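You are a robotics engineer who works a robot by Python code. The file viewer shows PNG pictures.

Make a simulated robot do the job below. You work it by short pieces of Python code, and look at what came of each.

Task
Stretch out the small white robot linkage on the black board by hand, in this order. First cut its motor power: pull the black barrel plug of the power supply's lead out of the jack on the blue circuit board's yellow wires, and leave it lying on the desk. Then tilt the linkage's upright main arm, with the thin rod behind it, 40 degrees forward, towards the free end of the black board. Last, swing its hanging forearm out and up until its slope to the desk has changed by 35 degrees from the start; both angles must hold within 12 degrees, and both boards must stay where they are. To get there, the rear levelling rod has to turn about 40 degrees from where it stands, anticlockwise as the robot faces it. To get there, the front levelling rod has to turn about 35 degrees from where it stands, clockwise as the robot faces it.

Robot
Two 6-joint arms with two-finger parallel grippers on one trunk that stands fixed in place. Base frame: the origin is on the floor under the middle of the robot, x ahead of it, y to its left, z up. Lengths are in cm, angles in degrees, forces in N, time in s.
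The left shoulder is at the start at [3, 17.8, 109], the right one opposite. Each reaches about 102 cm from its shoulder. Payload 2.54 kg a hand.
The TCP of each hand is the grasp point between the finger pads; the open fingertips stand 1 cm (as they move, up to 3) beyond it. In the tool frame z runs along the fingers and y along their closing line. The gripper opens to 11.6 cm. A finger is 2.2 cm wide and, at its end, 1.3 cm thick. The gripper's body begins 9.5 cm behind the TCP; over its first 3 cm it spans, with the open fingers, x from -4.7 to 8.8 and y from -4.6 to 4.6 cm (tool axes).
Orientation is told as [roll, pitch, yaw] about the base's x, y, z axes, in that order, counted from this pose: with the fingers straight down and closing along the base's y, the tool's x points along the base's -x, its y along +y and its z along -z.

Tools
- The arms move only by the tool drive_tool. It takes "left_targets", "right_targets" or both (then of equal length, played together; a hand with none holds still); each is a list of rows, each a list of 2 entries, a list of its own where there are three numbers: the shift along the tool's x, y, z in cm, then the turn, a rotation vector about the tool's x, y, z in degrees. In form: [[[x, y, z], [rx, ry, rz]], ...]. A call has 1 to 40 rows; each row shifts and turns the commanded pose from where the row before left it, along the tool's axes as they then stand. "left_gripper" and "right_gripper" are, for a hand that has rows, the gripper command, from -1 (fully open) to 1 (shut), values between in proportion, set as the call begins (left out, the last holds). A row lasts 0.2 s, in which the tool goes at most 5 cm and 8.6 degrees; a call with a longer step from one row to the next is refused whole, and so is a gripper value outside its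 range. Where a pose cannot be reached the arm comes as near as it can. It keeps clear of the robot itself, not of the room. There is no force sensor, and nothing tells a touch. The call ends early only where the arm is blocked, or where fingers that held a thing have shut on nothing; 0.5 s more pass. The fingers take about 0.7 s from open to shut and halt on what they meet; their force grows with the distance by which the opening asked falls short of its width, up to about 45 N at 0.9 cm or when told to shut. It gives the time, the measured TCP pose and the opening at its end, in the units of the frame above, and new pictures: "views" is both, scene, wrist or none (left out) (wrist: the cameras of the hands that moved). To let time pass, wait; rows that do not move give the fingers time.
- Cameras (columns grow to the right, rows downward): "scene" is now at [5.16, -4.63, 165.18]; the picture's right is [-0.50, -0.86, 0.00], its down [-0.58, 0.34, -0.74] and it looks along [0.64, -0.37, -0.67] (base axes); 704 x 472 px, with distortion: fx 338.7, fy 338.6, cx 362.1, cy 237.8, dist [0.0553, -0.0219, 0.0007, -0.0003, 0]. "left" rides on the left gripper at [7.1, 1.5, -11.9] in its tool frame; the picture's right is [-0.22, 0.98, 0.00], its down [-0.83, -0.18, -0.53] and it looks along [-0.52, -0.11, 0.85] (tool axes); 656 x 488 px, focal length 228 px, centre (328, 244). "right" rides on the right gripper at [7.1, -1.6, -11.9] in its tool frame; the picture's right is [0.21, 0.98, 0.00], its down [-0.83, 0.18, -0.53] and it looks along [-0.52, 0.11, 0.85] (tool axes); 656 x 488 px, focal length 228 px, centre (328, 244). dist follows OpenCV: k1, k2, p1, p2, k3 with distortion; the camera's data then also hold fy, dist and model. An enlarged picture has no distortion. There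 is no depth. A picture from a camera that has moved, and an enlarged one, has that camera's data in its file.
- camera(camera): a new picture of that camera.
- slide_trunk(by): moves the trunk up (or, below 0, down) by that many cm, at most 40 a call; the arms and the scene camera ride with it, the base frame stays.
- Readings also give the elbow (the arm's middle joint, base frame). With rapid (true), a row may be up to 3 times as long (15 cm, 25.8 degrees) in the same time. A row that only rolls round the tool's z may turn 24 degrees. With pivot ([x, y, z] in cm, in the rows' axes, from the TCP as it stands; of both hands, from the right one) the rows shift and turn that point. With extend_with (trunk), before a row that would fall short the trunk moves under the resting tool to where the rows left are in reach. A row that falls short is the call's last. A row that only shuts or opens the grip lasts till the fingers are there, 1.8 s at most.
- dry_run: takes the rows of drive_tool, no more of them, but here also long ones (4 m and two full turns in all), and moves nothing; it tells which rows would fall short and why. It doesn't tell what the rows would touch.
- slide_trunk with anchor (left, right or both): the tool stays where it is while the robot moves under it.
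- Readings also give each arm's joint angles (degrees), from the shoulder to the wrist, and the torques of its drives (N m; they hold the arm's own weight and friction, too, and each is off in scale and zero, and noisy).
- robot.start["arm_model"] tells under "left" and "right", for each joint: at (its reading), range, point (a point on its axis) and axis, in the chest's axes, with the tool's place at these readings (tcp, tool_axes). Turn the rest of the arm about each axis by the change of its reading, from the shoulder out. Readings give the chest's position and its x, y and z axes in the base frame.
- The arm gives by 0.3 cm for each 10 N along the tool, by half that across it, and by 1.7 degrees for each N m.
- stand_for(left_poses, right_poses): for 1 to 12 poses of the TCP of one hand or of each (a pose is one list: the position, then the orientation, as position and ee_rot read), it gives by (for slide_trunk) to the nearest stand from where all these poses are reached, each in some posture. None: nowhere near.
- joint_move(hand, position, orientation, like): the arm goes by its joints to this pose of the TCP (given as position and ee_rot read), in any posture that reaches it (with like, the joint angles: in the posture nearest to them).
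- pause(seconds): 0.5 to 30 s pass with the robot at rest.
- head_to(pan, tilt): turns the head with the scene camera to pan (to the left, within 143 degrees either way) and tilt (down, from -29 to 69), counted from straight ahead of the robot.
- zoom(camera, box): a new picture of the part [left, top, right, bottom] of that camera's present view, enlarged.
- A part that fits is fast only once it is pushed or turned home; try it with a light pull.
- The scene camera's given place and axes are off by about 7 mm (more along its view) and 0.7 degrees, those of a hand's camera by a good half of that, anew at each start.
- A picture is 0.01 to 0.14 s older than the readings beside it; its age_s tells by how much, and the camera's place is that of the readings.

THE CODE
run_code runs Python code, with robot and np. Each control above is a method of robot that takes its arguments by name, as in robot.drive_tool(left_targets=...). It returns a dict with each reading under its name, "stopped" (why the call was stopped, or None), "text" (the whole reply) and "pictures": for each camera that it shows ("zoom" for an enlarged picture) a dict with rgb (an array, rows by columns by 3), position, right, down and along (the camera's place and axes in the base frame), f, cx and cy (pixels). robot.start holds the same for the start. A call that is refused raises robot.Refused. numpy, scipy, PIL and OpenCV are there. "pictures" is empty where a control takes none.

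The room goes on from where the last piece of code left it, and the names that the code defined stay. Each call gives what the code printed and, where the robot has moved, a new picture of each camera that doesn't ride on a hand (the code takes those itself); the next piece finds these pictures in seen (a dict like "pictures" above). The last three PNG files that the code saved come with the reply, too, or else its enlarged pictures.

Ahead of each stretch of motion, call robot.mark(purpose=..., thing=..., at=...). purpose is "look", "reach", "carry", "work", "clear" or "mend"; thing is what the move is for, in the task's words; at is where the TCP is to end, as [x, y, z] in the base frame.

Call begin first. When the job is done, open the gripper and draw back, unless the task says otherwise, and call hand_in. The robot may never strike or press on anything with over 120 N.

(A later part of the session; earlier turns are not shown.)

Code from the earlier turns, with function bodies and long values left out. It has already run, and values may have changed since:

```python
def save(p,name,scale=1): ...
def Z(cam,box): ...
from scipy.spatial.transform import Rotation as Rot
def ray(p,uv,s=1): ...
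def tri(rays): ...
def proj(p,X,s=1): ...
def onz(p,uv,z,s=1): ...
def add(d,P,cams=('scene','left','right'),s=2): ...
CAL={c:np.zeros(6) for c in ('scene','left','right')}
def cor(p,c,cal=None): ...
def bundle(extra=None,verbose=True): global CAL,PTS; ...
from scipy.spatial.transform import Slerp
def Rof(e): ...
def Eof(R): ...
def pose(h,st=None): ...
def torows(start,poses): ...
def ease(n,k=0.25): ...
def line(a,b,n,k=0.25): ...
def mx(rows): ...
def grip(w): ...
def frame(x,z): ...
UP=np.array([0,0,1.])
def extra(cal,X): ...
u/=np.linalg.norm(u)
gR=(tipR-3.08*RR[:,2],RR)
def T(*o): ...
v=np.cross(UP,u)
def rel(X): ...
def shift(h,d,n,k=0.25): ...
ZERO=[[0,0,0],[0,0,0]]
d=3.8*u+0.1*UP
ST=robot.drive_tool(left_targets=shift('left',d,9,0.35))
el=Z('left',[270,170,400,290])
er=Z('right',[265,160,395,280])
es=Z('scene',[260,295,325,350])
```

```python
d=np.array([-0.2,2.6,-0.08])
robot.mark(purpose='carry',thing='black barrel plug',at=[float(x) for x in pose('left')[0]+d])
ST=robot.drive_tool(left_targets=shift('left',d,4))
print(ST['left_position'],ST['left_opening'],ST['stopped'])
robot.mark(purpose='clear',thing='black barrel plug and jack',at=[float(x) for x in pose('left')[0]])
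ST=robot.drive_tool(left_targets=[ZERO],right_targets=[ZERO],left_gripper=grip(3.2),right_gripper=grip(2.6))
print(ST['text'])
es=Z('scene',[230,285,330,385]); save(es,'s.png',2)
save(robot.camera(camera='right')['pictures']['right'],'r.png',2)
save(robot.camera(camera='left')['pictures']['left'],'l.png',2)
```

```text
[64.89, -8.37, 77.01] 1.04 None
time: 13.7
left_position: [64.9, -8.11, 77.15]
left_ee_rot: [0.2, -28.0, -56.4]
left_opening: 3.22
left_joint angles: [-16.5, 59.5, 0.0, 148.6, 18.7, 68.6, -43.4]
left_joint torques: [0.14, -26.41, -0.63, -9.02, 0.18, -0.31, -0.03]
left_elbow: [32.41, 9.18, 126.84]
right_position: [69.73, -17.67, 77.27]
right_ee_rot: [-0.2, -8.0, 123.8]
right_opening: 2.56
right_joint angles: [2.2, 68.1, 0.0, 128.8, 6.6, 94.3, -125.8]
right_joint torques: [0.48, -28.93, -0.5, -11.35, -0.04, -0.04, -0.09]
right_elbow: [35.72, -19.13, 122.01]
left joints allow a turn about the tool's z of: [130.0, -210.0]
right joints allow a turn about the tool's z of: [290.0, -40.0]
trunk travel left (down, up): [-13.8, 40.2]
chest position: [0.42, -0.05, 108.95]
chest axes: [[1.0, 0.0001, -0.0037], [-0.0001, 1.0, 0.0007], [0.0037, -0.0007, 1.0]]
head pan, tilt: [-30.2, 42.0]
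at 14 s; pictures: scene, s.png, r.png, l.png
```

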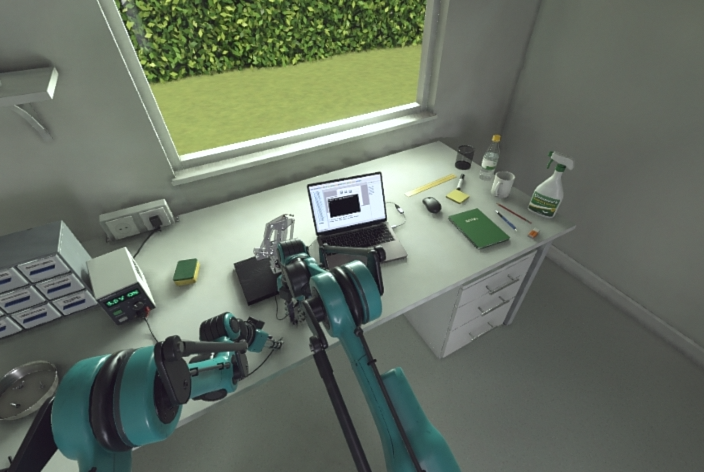

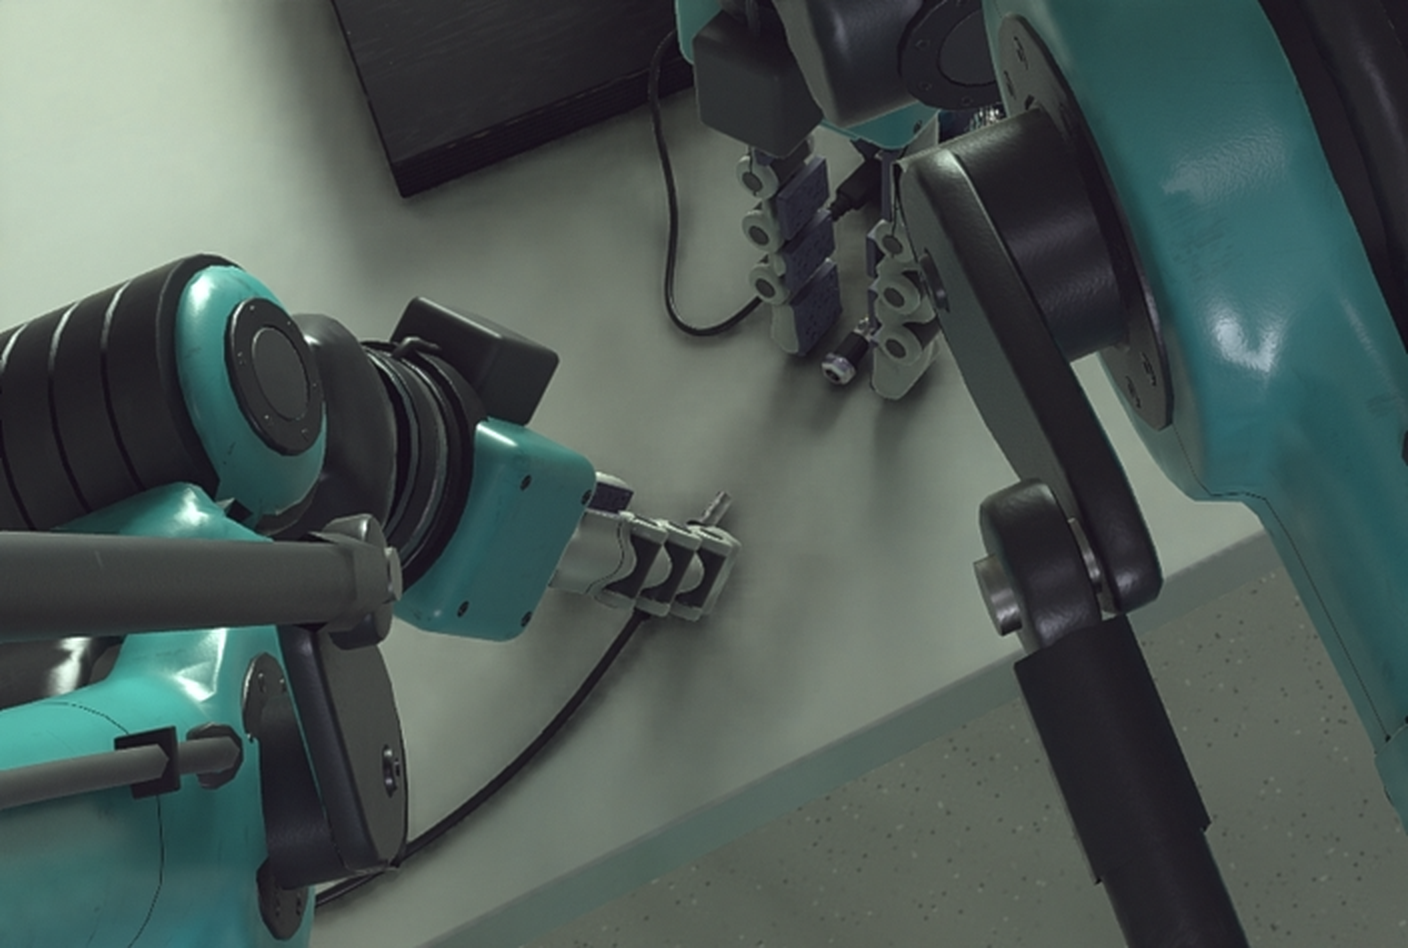

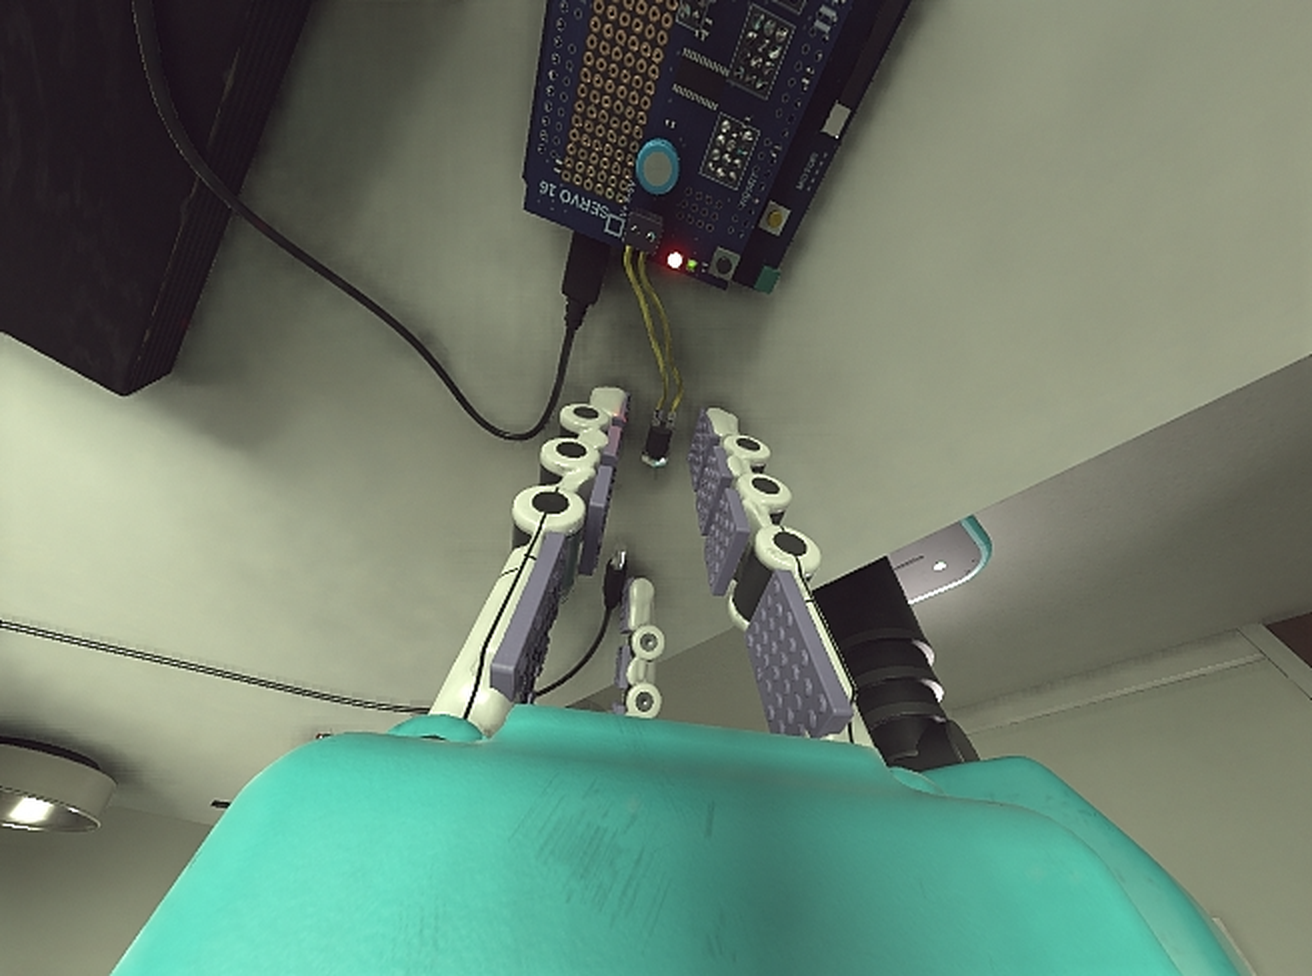

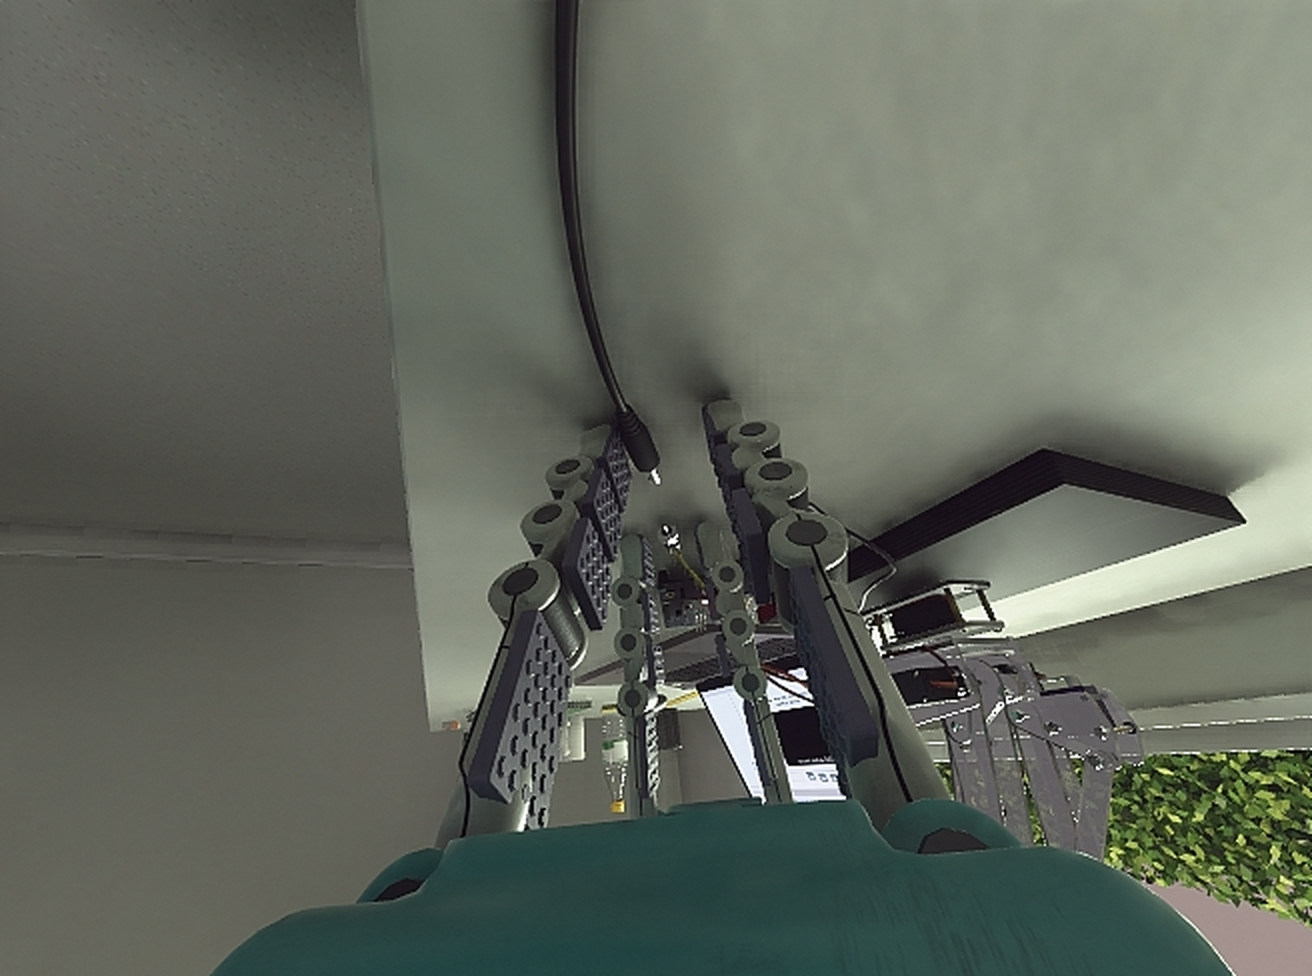

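```python
nrm=np.array([1,-0.019,0]);nrm/=np.linalg.norm(nrm); ey=np.cross(UP,nrm)
def ang(lo,hi): d=hi-lo; return float(np.degrees(np.arctan2(d@ey,d[2])))
a0=ang(PTS['C'],PTS['A']); f0=ang(PTS['D'],PTS['B']); print(a0,f0,ang(PTS['W'],PTS['E']))
for k in 'A B C D E W Wm Wf m1 m2 m3 f1'.split(): print(k,round(PTS[k]@nrm,2),end='; ')
def rodpose(piv,an,dist,phi,depth):
    an,phi=np.radians(an),np.radians(phi)
    r=ey*np.sin(an)+UP*np.cos(an)
    R=frame(-nrm*np.sin(phi)-r*np.cos(phi),nrm*np.cos(phi)-r*np.sin(phi))
    c=piv+dist*r; c=c+nrm*(depth-c@nrm)
    return c-R@np.array([-1.1,0,3.03]),R
def bez(a,ctrl,b,n,r0=0.0,r1=1.0,k=0.25):
    from math import comb
    P=[a[0]]+[np.array(c,float) for c in ctrl]+[b[0]];m=len(P)-1
    sl=Slerp([0,1],Rot.from_matrix([a[1],b[1]]))
    return [(sum(comb(m,i)*t**i*(1-t)**(m-i)*P[i] for i in range(m+1)),sl(float(np.clip((t-r0)/(r1-r0),0,1))).as_matrix()) for t in ease(n,k)]
PHI=50
g1=rodpose(PTS['C'],a0,7.8,PHI,91.4); pre1=(g1[0]-5*g1[1][:,2],g1[1])
print(g1[0],Eof(g1[1]),pre1[0])
sR,sL=pose('right'),pose('left')
pR=bez(sR,[sR[0]+[0,-1,13]],pre1,24,0.08,k=0.2)
parkL=(np.array([64,12,95.]),sL[1])
pL=bez(sL,[sL[0]-12*sL[1][:,2]],parkL,16); pL+=[pL[-1]]*8
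rR=torows(sR,pR); rL=torows(sL,pL); print(mx(rR),mx(rL))
rest=[g1]+[rodpose(PTS['C'],a0+t,7.8,PHI,91.4) for t in (10,20,30,40)]
L1_=np.linalg.norm(np.cross(PTS['A']-PTS['C'],nrm))
def dirv(an): an=np.radians(an); return ey*np.sin(an)+UP*np.cos(an)
B2=PTS['B']+L1_*(dirv(a0+40)-dirv(a0))
rest+=[rodpose(PTS['C'],a0+40,9.8,PHI,88.5),rodpose(B2,f0,-6.5,PHI,89)]+[rodpose(B2,f0-t,-8.5,PHI,92) for t in (0,12,24,35)]
rr=torows(sR,pR+rest)
print(robot.dry_run(left_targets=rL+[ZERO]*len(rest),right_targets=rr)['text'])
```

```text
-13.081512179695668 -31.36663691234509 -31.457332303825844
A 90.34; B 90.26; C 89.63; D 90.78; E 90.67; W 91.59; Wm 91.55; Wf 91.5; m1 91.53; m2 91.48; m3 91.08; f1 92.09; [ 88.12 -26.54  93.16] [ 16.87 -38.76 -11.84] [ 84.89 -27.34  96.89]
(np.float64(1.727967323815656), np.float64(7.4143674001357045)) (np.float64(2.5746378487782784), np.float64(5.621034916805676e-15))
every row is in reach
at 14 s; pictures: scene
```

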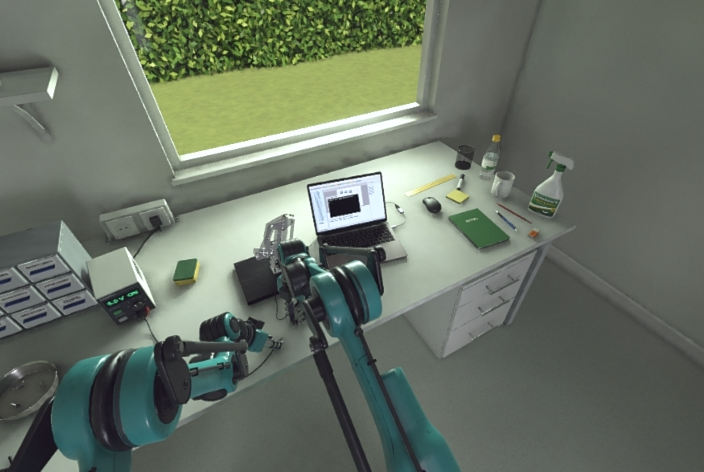

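```python
for p,R in pR[::4]: print(p+3*R[:,2],p+R@[8.8,0,-11])
robot.mark(purpose='reach',thing='rear levelling rod behind the main arm',at=[float(x) for x in g1[0]])
ST=robot.drive_tool(left_targets=rL,right_targets=rR,views='both')
print(ST['text'])
L2=ST['pictures']['left'];R2=ST['pictures']['right']
save(L2,'l.png',2);save(R2,'r.png',2)
```

```text
[ 69.51 -17.33  74.44] [ 75.4  -26.22  87.08]
[ 69.86 -17.57  77.73] [ 74.44 -27.7   89.97]
[ 71.8  -18.29  82.63] [ 70.4  -31.15  92.94]
[ 75.21 -19.96  87.05] [ 67.39 -32.08  95.13]
[ 79.95 -22.62  90.93] [ 66.92 -30.73  97.08]
[ 85.31 -25.9   93.96] [ 69.77 -28.35  99.04]
time: 19.0
left_position: [63.82, 11.97, 94.98]
left_ee_rot: [0.2, -28.0, -56.4]
left_opening: 3.22
left_joint angles: [3.9, 33.7, 0.0, 131.2, 24.8, 76.3, -63.4]
left_joint torques: [-0.49, -22.32, -0.49, -11.94, 0.58, -0.47, 0.03]
left_elbow: [22.48, 19.09, 138.52]
right_position: [84.89, -27.24, 96.56]
right_ee_rot: [16.6, -38.7, -11.4]
right_opening: 2.56
right_joint angles: [11.5, 52.7, 0.0, 117.6, 21.1, 53.0, -13.2]
right_joint torques: [-0.09, -28.15, -0.1, -13.79, 0.32, -1.24, -0.1]
right_elbow: [30.5, -23.45, 130.65]
left joints allow a turn about the tool's z of: [110.0, -230.0]
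right joints allow a turn about the tool's z of: [180.0, -160.0]
trunk travel left (down, up): [-13.8, 40.2]
chest position: [0.42, -0.02, 108.95]
chest axes: [[1.0, 0.0, -0.0038], [0.0, 1.0, 0.0003], [0.0038, -0.0003, 1.0]]
head pan, tilt: [-30.2, 42.0]
at 19 s; pictures: scene, l.png, r.png
```

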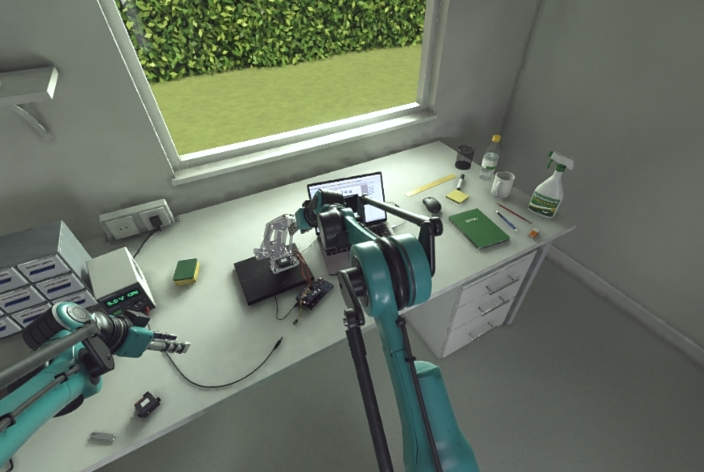

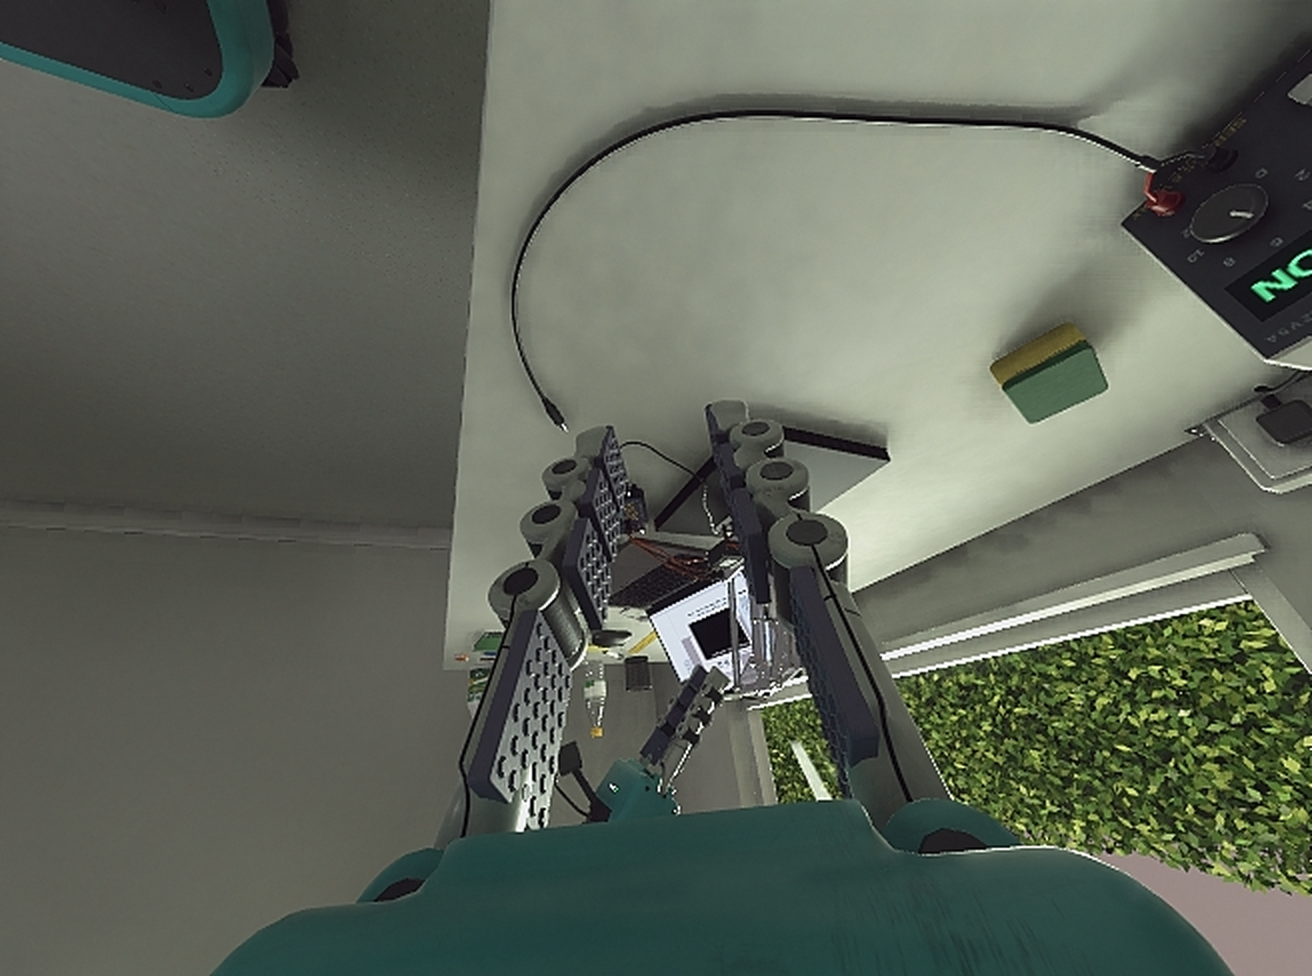

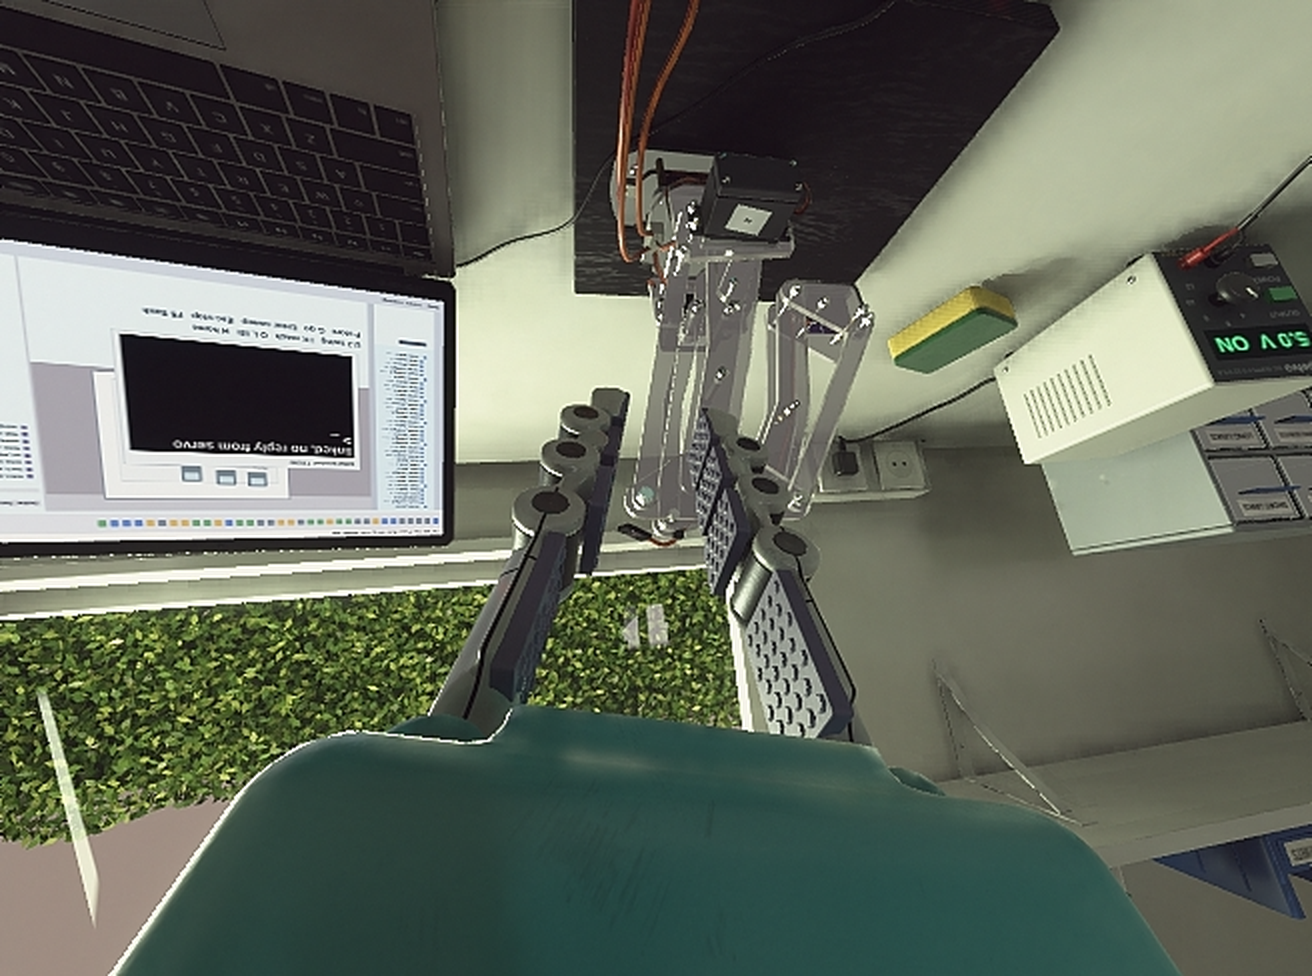

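```python
fr=Z('right',[280,110,460,280]); fl=Z('left',[335,275,415,360]); fs=Z('scene',[245,208,315,280])
save(fr,'r.png',2);save(fl,'l.png',2);save(fs,'s.png',2)
for k in 'A B C D E W m1'.split(): print(k,proj(cor(fr,'right'),PTS[k],2),proj(cor(fl,'left'),PTS[k],2),proj(cor(fs,'scene'),PTS[k],2))
```

```text
A [374.04 787.29] [582.47 798.95] [875.65 175.05]
B [825.49 798.83] [788.09 767.87] [594.34 250.1 ]
C [487.61  84.46] [517.49 178.42] [846.13 587.4 ]
D [1020.68  278.12] [883.17 126.6 ] [420.93 622.73]
E [592.41 664.14] [676.98 661.24] [738.83 275.54]
W [815.65 194.07] [782.25  73.71] [559.43 625.53]
m1 [604.1  434.07] [694.08 411.36] [715.67 408.89]
at 19 s; pictures: r.png, l.png, s.png
```

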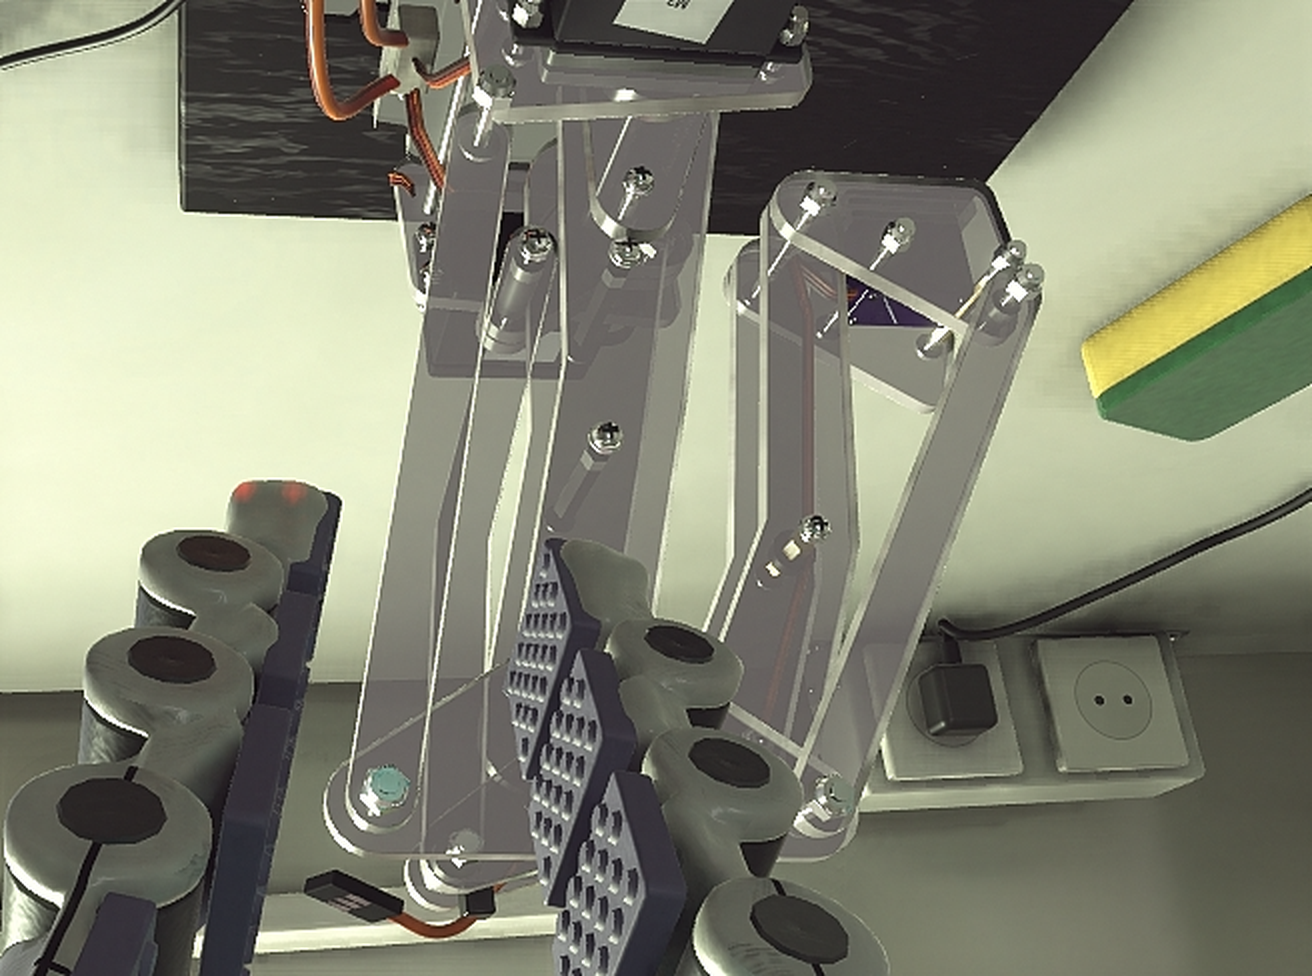

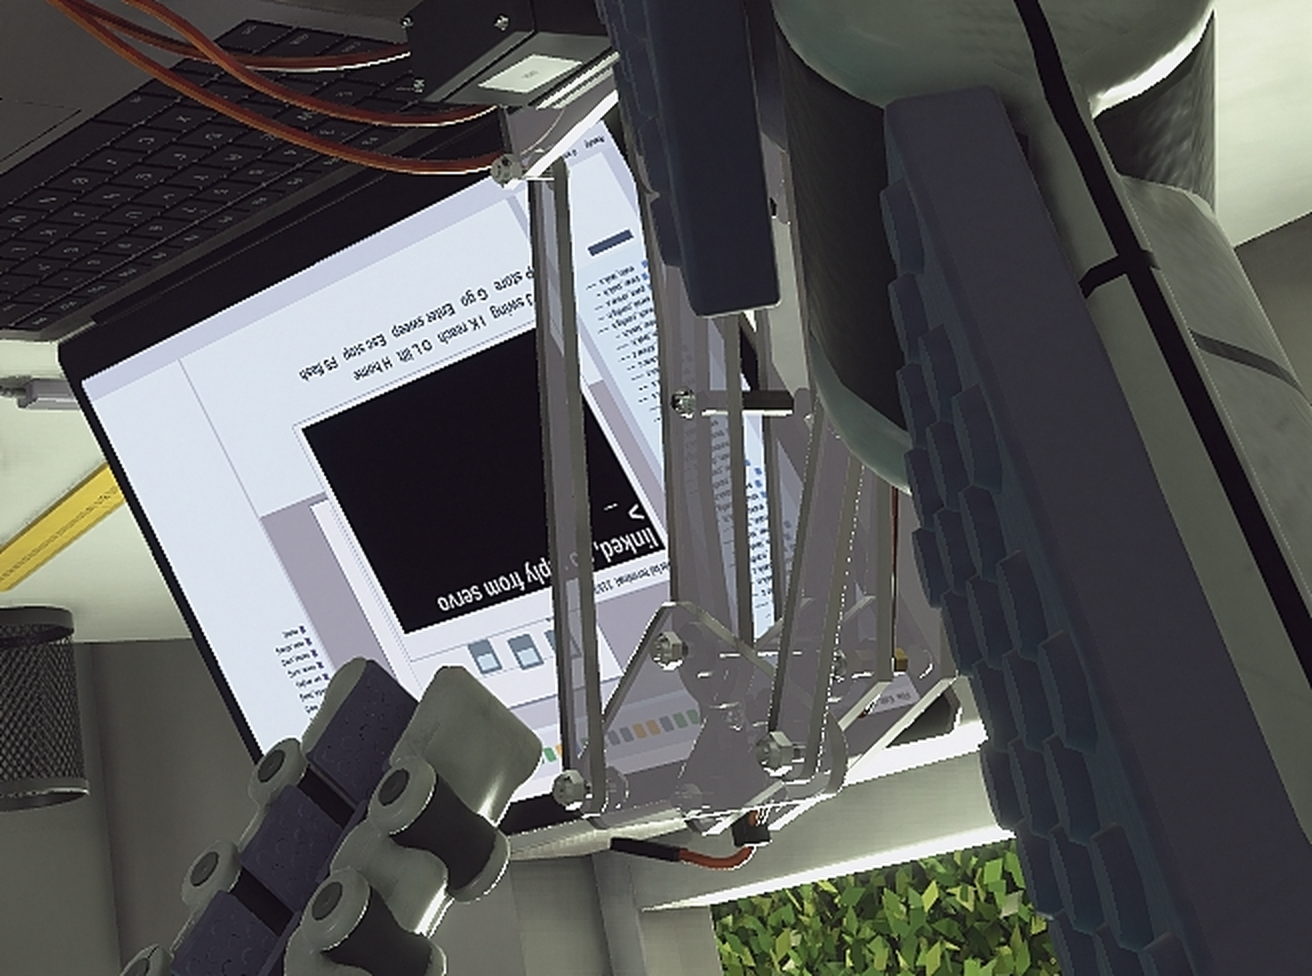

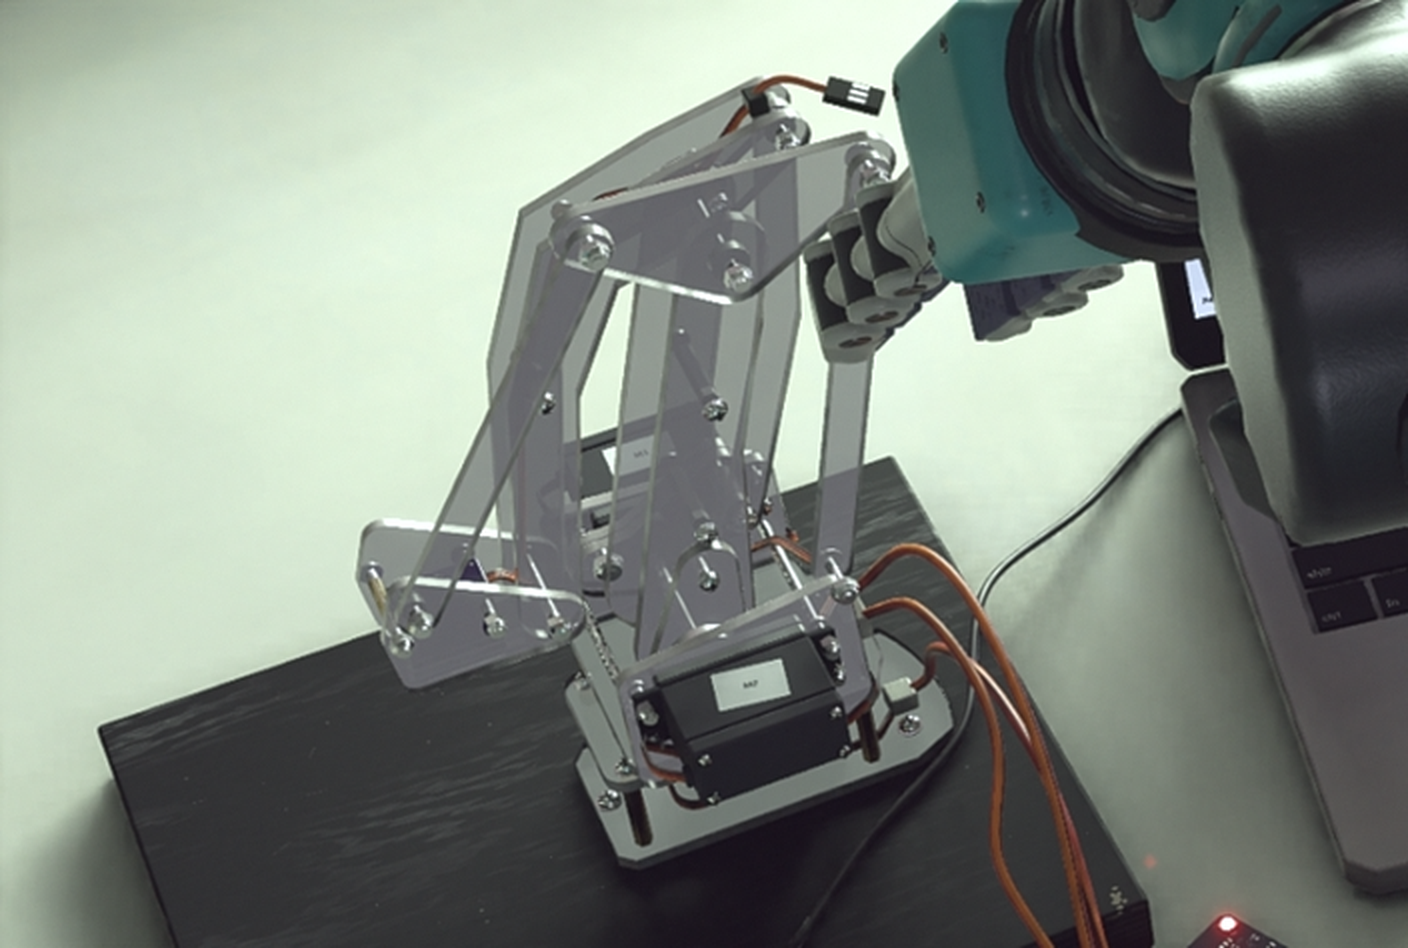

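```python
add({'A':[(385,784),(567,787),None],'B':[(835,797),(774,749),(594,254)],'C':[(496,82),(503,168),(845,591)],'D':[(1027,278),None,(420,622)],'E':[None,(667,648),(738,276)],'W':[(821,195),None,(558,626)],
'Wm':[(899,231),None,None],'Wf':[(1012,252),None,None],'m1':[(606,436),(683,402),(715,409)],'m2':[(626,250),None,None],'m3':[(638,180),None,None],'f1':[(816,527),None,None],'bFR':[(182,210),None,(891,457)],'s1':[None,(501,22),None],'s2':[None,(418,85),None]},(fr,fl,fs),('right','left','scene'))
bundle(extra,False); print(CAL)
for k in 'A B C D E W Wm Wf m1 m2 m3 f1 s1 s2 bFL bFR bNL'.split(): print(k,PTS[k],round(PTS[k]@nrm,2),proj(cor(fr,'right'),PTS[k],2),proj(cor(fl,'left'),PTS[k],2))
a0=ang(PTS['C'],PTS['A']); f0=ang(PTS['D'],PTS['B']); print(a0,f0,ang(PTS['W'],PTS['E']))
def onp(c,p,uv,dep,s=2):
    o,d=ray(cor(p,c),uv,s); return o+d*(dep-o@nrm)/(d@nrm)
for dep in (90.3,90.5,90.7,90.9,91.1):
    print(dep,[round((onp(c,p,uv,dep)-PTS['C'])@dirv(a0+90),2) for c,p,uv in (('left',fl,(542,400)),('left',fl,(567,400)),('left',fl,(580,400)),('right',fr,(411,400)),('right',fr,(472,400)),('scene',fs,(825,450)),('scene',fs,(864,450)))])
for dep in (91.3,91.5,91.7,91.9):
    print('main rear edge',dep,[round((onp(c,p,uv,dep)-PTS['C'])@dirv(a0+90),2) for c,p,uv in (('left',fl,(667,520)),('right',fr,(548,480)))])
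p,R=pose('right')
for tc in ([1.1,1.33,3.03],[-1.1,1.33,3.03],[1.1,-1.33,3.03]): print(proj(cor(fl,'left'),p+R@tc,2),proj(cor(fr,'right'),p+R@tc,2),(p+R@tc)@nrm)
```

```text
{'scene': array([ 0.69, -0.01,  0.68,  0.21, -0.83, -0.22]), 'left': array([-0.43, -0.44,  0.26, -0.19, -0.04,  0.12]), 'right': array([-0.19,  0.24, -0.27, -0.21, -0.13,  0.27])}
A [ 89.79 -27.21  96.06] 90.29 [380.52 785.14] [578.1  794.41]
B [ 89.78 -20.24  96.55] 90.15 [834.06 796.27] [780.91 764.01]
C [ 89.12 -24.34  83.96] 89.56 [495.28  81.27] [513.37 175.83]
D [ 90.54 -14.13  86.55] 90.79 [1025.79  278.7 ] [881.35 124.92]
E [ 90.28 -23.58  94.06] 90.71 [594.45 662.22] [675.01 655.58]
W [ 91.29 -17.45  84.16] 91.61 [820.32 194.88] [780.96  71.81]
Wm [ 91.31 -15.94  84.95] 91.6 [899.42 231.7 ] [835.93  80.99]
Wf [ 91.31 -13.62  85.35] 91.55 [1012.41  252.34] [915.1   55.67]
m1 [ 91.14 -22.51  89.5 ] 91.55 [607.13 434.69] [692.11 408.92]
m2 [ 91.15 -21.6   85.64] 91.54 [627.29 249.32] [676.76 211.91]
m3 [ 90.76 -21.32  84.41] 91.15 [639.08 178.99] [656.25 150.11]
f1 [ 91.79 -18.56  91.01] 92.13 [816.62 527.64] [851.48 432.29]
s1 [ 86.37 -19.35  82.7 ] 86.72 [ 829.81 -104.6 ] [508.38  26.75]
s2 [ 86.31 -22.83  82.67] 86.73 [ 619.94 -125.08] [424.12  88.82]
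bFL [102.96  -6.41  75.53] 103.07 [937.43 238.6 ] [1478.36 -509.93]
bFR [102.55 -29.5   75.47] 103.1 [182.85 205.28] [791.54 -45.51]
bNL [83.06 -6.07 75.65] 83.16 [1586.75 -557.66] [ 654.65 -669.31]
-13.260398853066183 -31.520301253472187 -31.85518395753982
90.3 [np.float64(-0.51), np.float64(0.45), np.float64(0.93), np.float64(-0.48), np.float64(0.5), np.float64(0.61), np.float64(-0.43)]
90.5 [np.float64(-0.81), np.float64(0.15), np.float64(0.64), np.float64(-0.46), np.float64(0.52), np.float64(0.53), np.float64(-0.52)]
90.7 [np.float64(-1.12), np.float64(-0.15), np.float64(0.34), np.float64(-0.45), np.float64(0.55), np.float64(0.45), np.float64(-0.6)]
90.9 [np.float64(-1.43), np.float64(-0.45), np.float64(0.04), np.float64(-0.43), np.float64(0.57), np.float64(0.37), np.float64(-0.69)]
91.1 [np.float64(-1.73), np.float64(-0.75), np.float64(-0.25), np.float64(-0.42), np.float64(0.6), np.float64(0.28), np.float64(-0.77)]
main rear edge 91.3 [np.float64(2.32), np.float64(2.1)]
main rear edge 91.5 [np.float64(2.04), np.float64(2.14)]
main rear edge 91.7 [np.float64(1.76), np.float64(2.18)]
main rear edge 91.9 [np.float64(1.48), np.float64(2.22)]
[444.81 672.01] [556.7  529.11] 86.48310807039321
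[522.26 745.43] [512.62 680.87] 88.17232472093112
[378.16 665.97] [346.99 486.11] 86.49428001272237
at 19 s; pictures: none, as the robot has not moved
```

```python
DEP1=91.35; RAD1=8.0
g1=rodpose(PTS['C'],a0,RAD1,PHI,DEP1)
robot.mark(purpose='reach',thing='rear levelling rod behind the main arm',at=[float(x) for x in g1[0]])
ST=robot.drive_tool(right_targets=torows(pose('right'),line(pose('right'),g1,7,0.35)))
print(ST['text']);print(g1[0],Eof(g1[1]))
def look():
    global fr2,fl2,fs2
    fr2=Z('right',[260,110,480,300]); fl2=Z('left',[335,275,415,360]); fs2=Z('scene',[230,205,315,290])
    save(fr2,'r.png',2);save(fl2,'l.png',2);save(fs2,'s.png',2)
look()
```

```text
time: 20.8
left_position: [63.81, 11.96, 94.99]
left_ee_rot: [0.2, -28.0, -56.4]
left_opening: 3.22
left_joint angles: [3.9, 33.7, 0.0, 131.2, 24.8, 76.3, -63.4]
left_joint torques: [-0.44, -22.46, -0.37, -11.96, 0.64, -0.5, 0.01]
left_elbow: [22.48, 19.09, 138.52]
right_position: [88.25, -26.63, 93.54]
right_ee_rot: [17.2, -38.8, -12.4]
right_opening: 2.53
right_joint angles: [10.5, 60.5, 0.0, 116.0, 20.5, 52.4, -11.4]
right_joint torques: [-0.32, -30.12, -0.22, -13.26, 0.51, -1.36, -0.1]
right_elbow: [33.38, -23.46, 126.38]
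right joints allow a turn about the tool's z of: [180.0, -160.0]
trunk travel left (down, up): [-13.8, 40.2]
chest position: [0.43, -0.03, 108.95]
chest axes: [[1.0, -0.0001, -0.0038], [0.0001, 1.0, 0.0004], [0.0038, -0.0004, 1.0]]
head pan, tilt: [-30.2, 42.0]
[ 88.07 -26.53  93.31] [ 17.1  -38.73 -11.98]
at 21 s; pictures: scene, r.png, l.png, s.png
```

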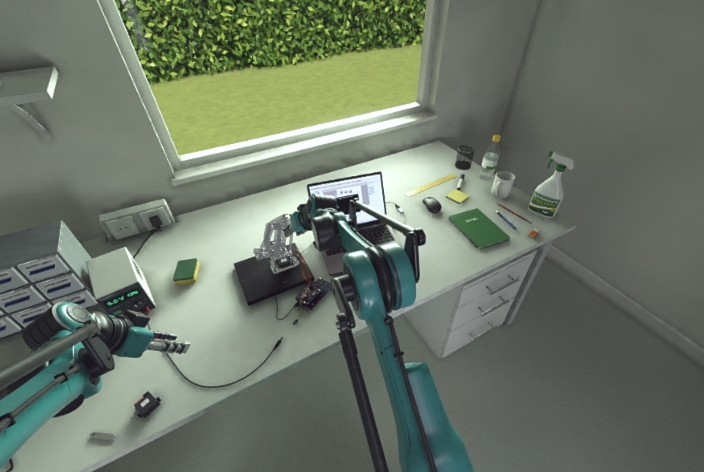

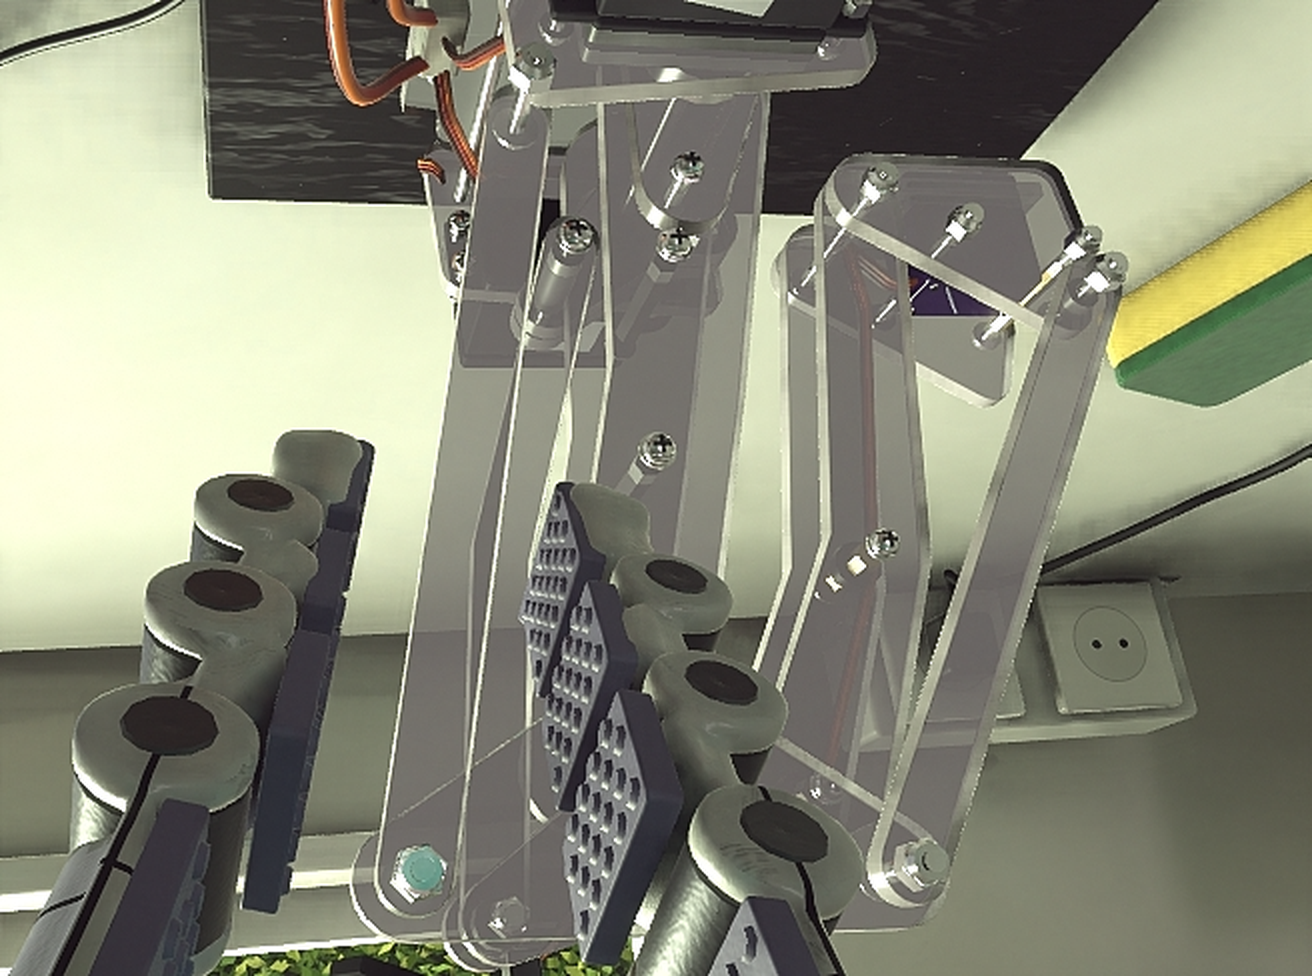

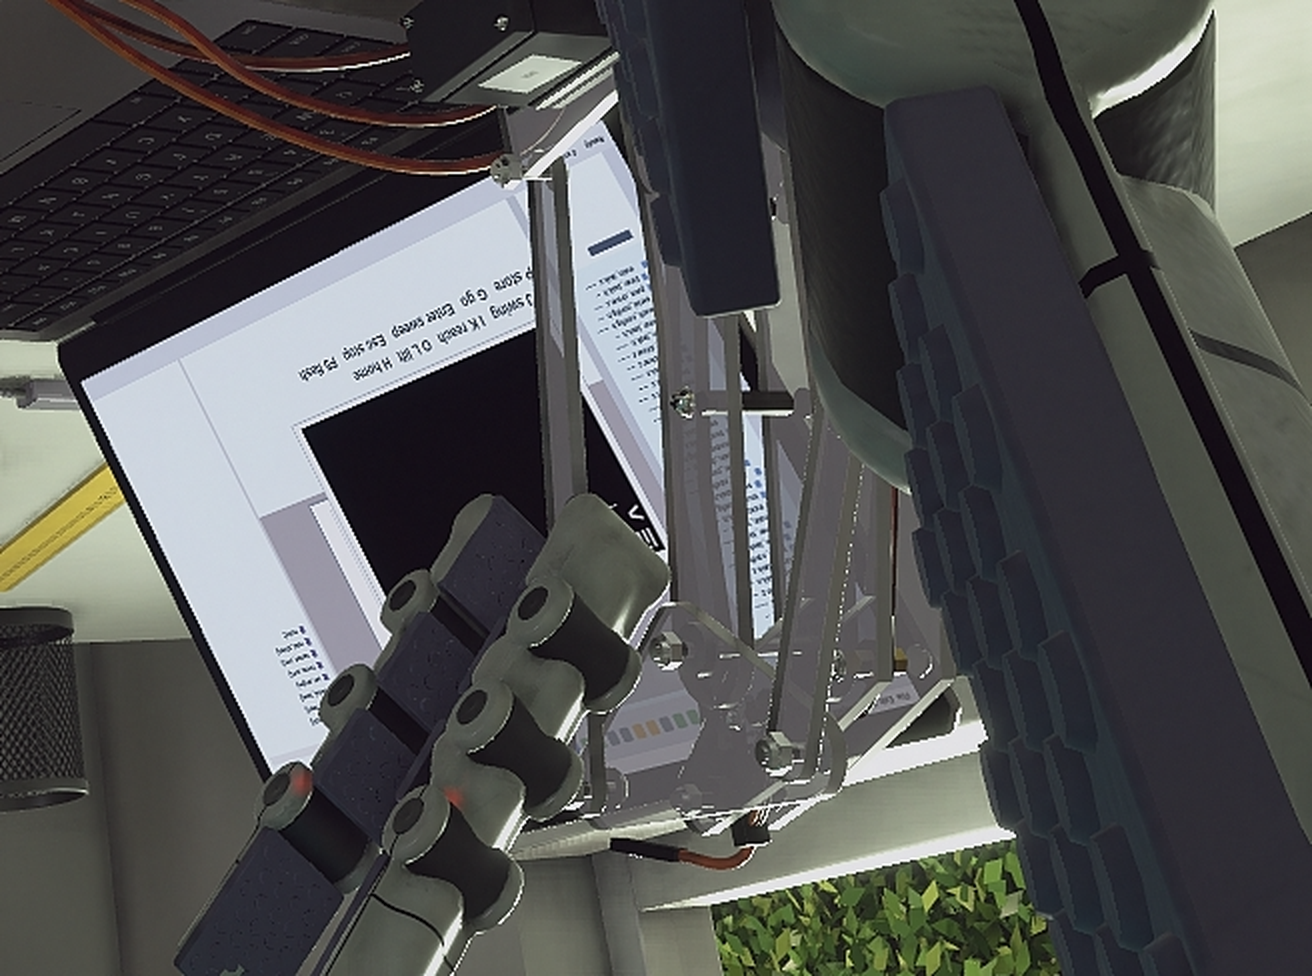

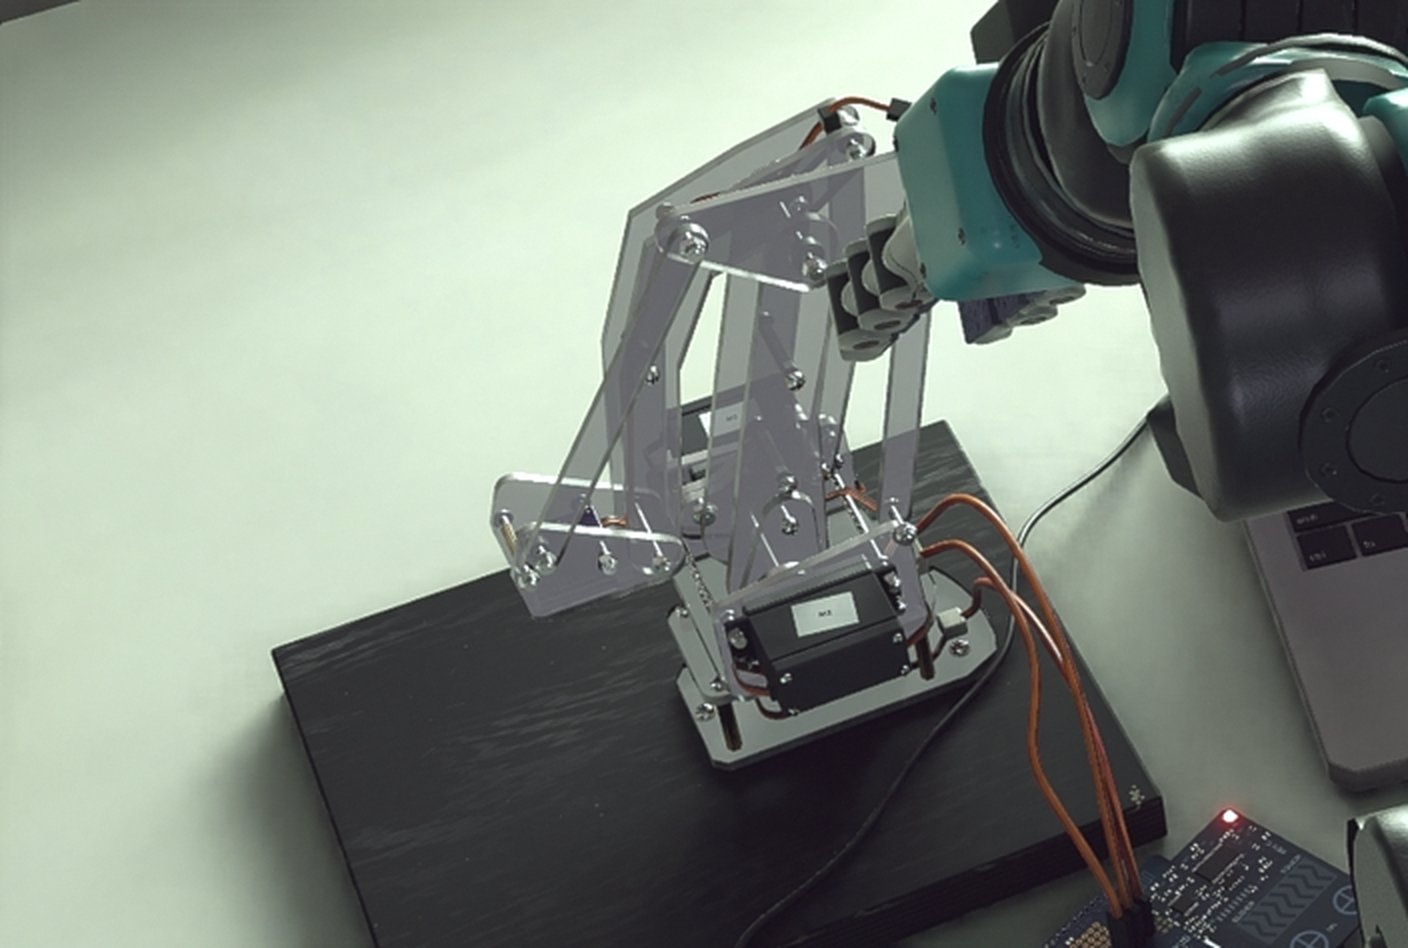

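```python
fs_before=fs2
DEP1=91.45; RAD1=8.2
end1=rodpose(PTS['C'],a0+41,RAD1,PHI,DEP1)
robot.mark(purpose='work',thing='main arm, by the rear levelling rod',at=[float(x) for x in end1[0]])
ST=robot.drive_tool(right_targets=[ZERO],right_gripper=grip(1.25))
print(ST['right_opening'],ST['right_position'])
arc=[rodpose(PTS['C'],a0+12*t,RAD1,PHI,DEP1) for t in ease(6)]
ST=robot.drive_tool(right_targets=torows(pose('right'),arc)); CMD=arc[-1]
print(ST['text']);print(CMD[0],Eof(CMD[1]))
look()
```

```text
1.25 [88.29, -26.6, 93.52]
time: 23.2
left_position: [63.81, 11.98, 94.98]
left_ee_rot: [0.2, -28.0, -56.4]
left_opening: 3.22
left_joint angles: [3.9, 33.7, 0.0, 131.2, 24.8, 76.3, -63.4]
left_joint torques: [-0.5, -22.23, -0.47, -11.77, 0.6, -0.4, -0.04]
left_elbow: [22.48, 19.09, 138.52]
right_position: [88.09, -24.81, 93.8]
right_ee_rot: [2.0, -39.9, -2.2]
right_opening: 1.25
right_joint angles: [5.8, 58.4, 0.0, 116.7, 5.4, 50.1, -6.1]
right_joint torques: [-1.56, -29.37, -0.44, -13.41, 0.27, -1.27, -0.04]
right_elbow: [32.72, -20.9, 127.49]
right joints allow a turn about the tool's z of: [180.0, -160.0]
trunk travel left (down, up): [-13.8, 40.2]
chest position: [0.42, -0.02, 108.95]
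chest axes: [[1.0, -0.0001, -0.0038], [0.0001, 1.0, 0.0003], [0.0038, -0.0003, 1.0]]
head pan, tilt: [-30.2, 42.0]
[ 88.21 -24.54  93.77] [  1.65 -39.99  -2.15]
at 23 s; pictures: scene, r.png, l.png, s.png
```

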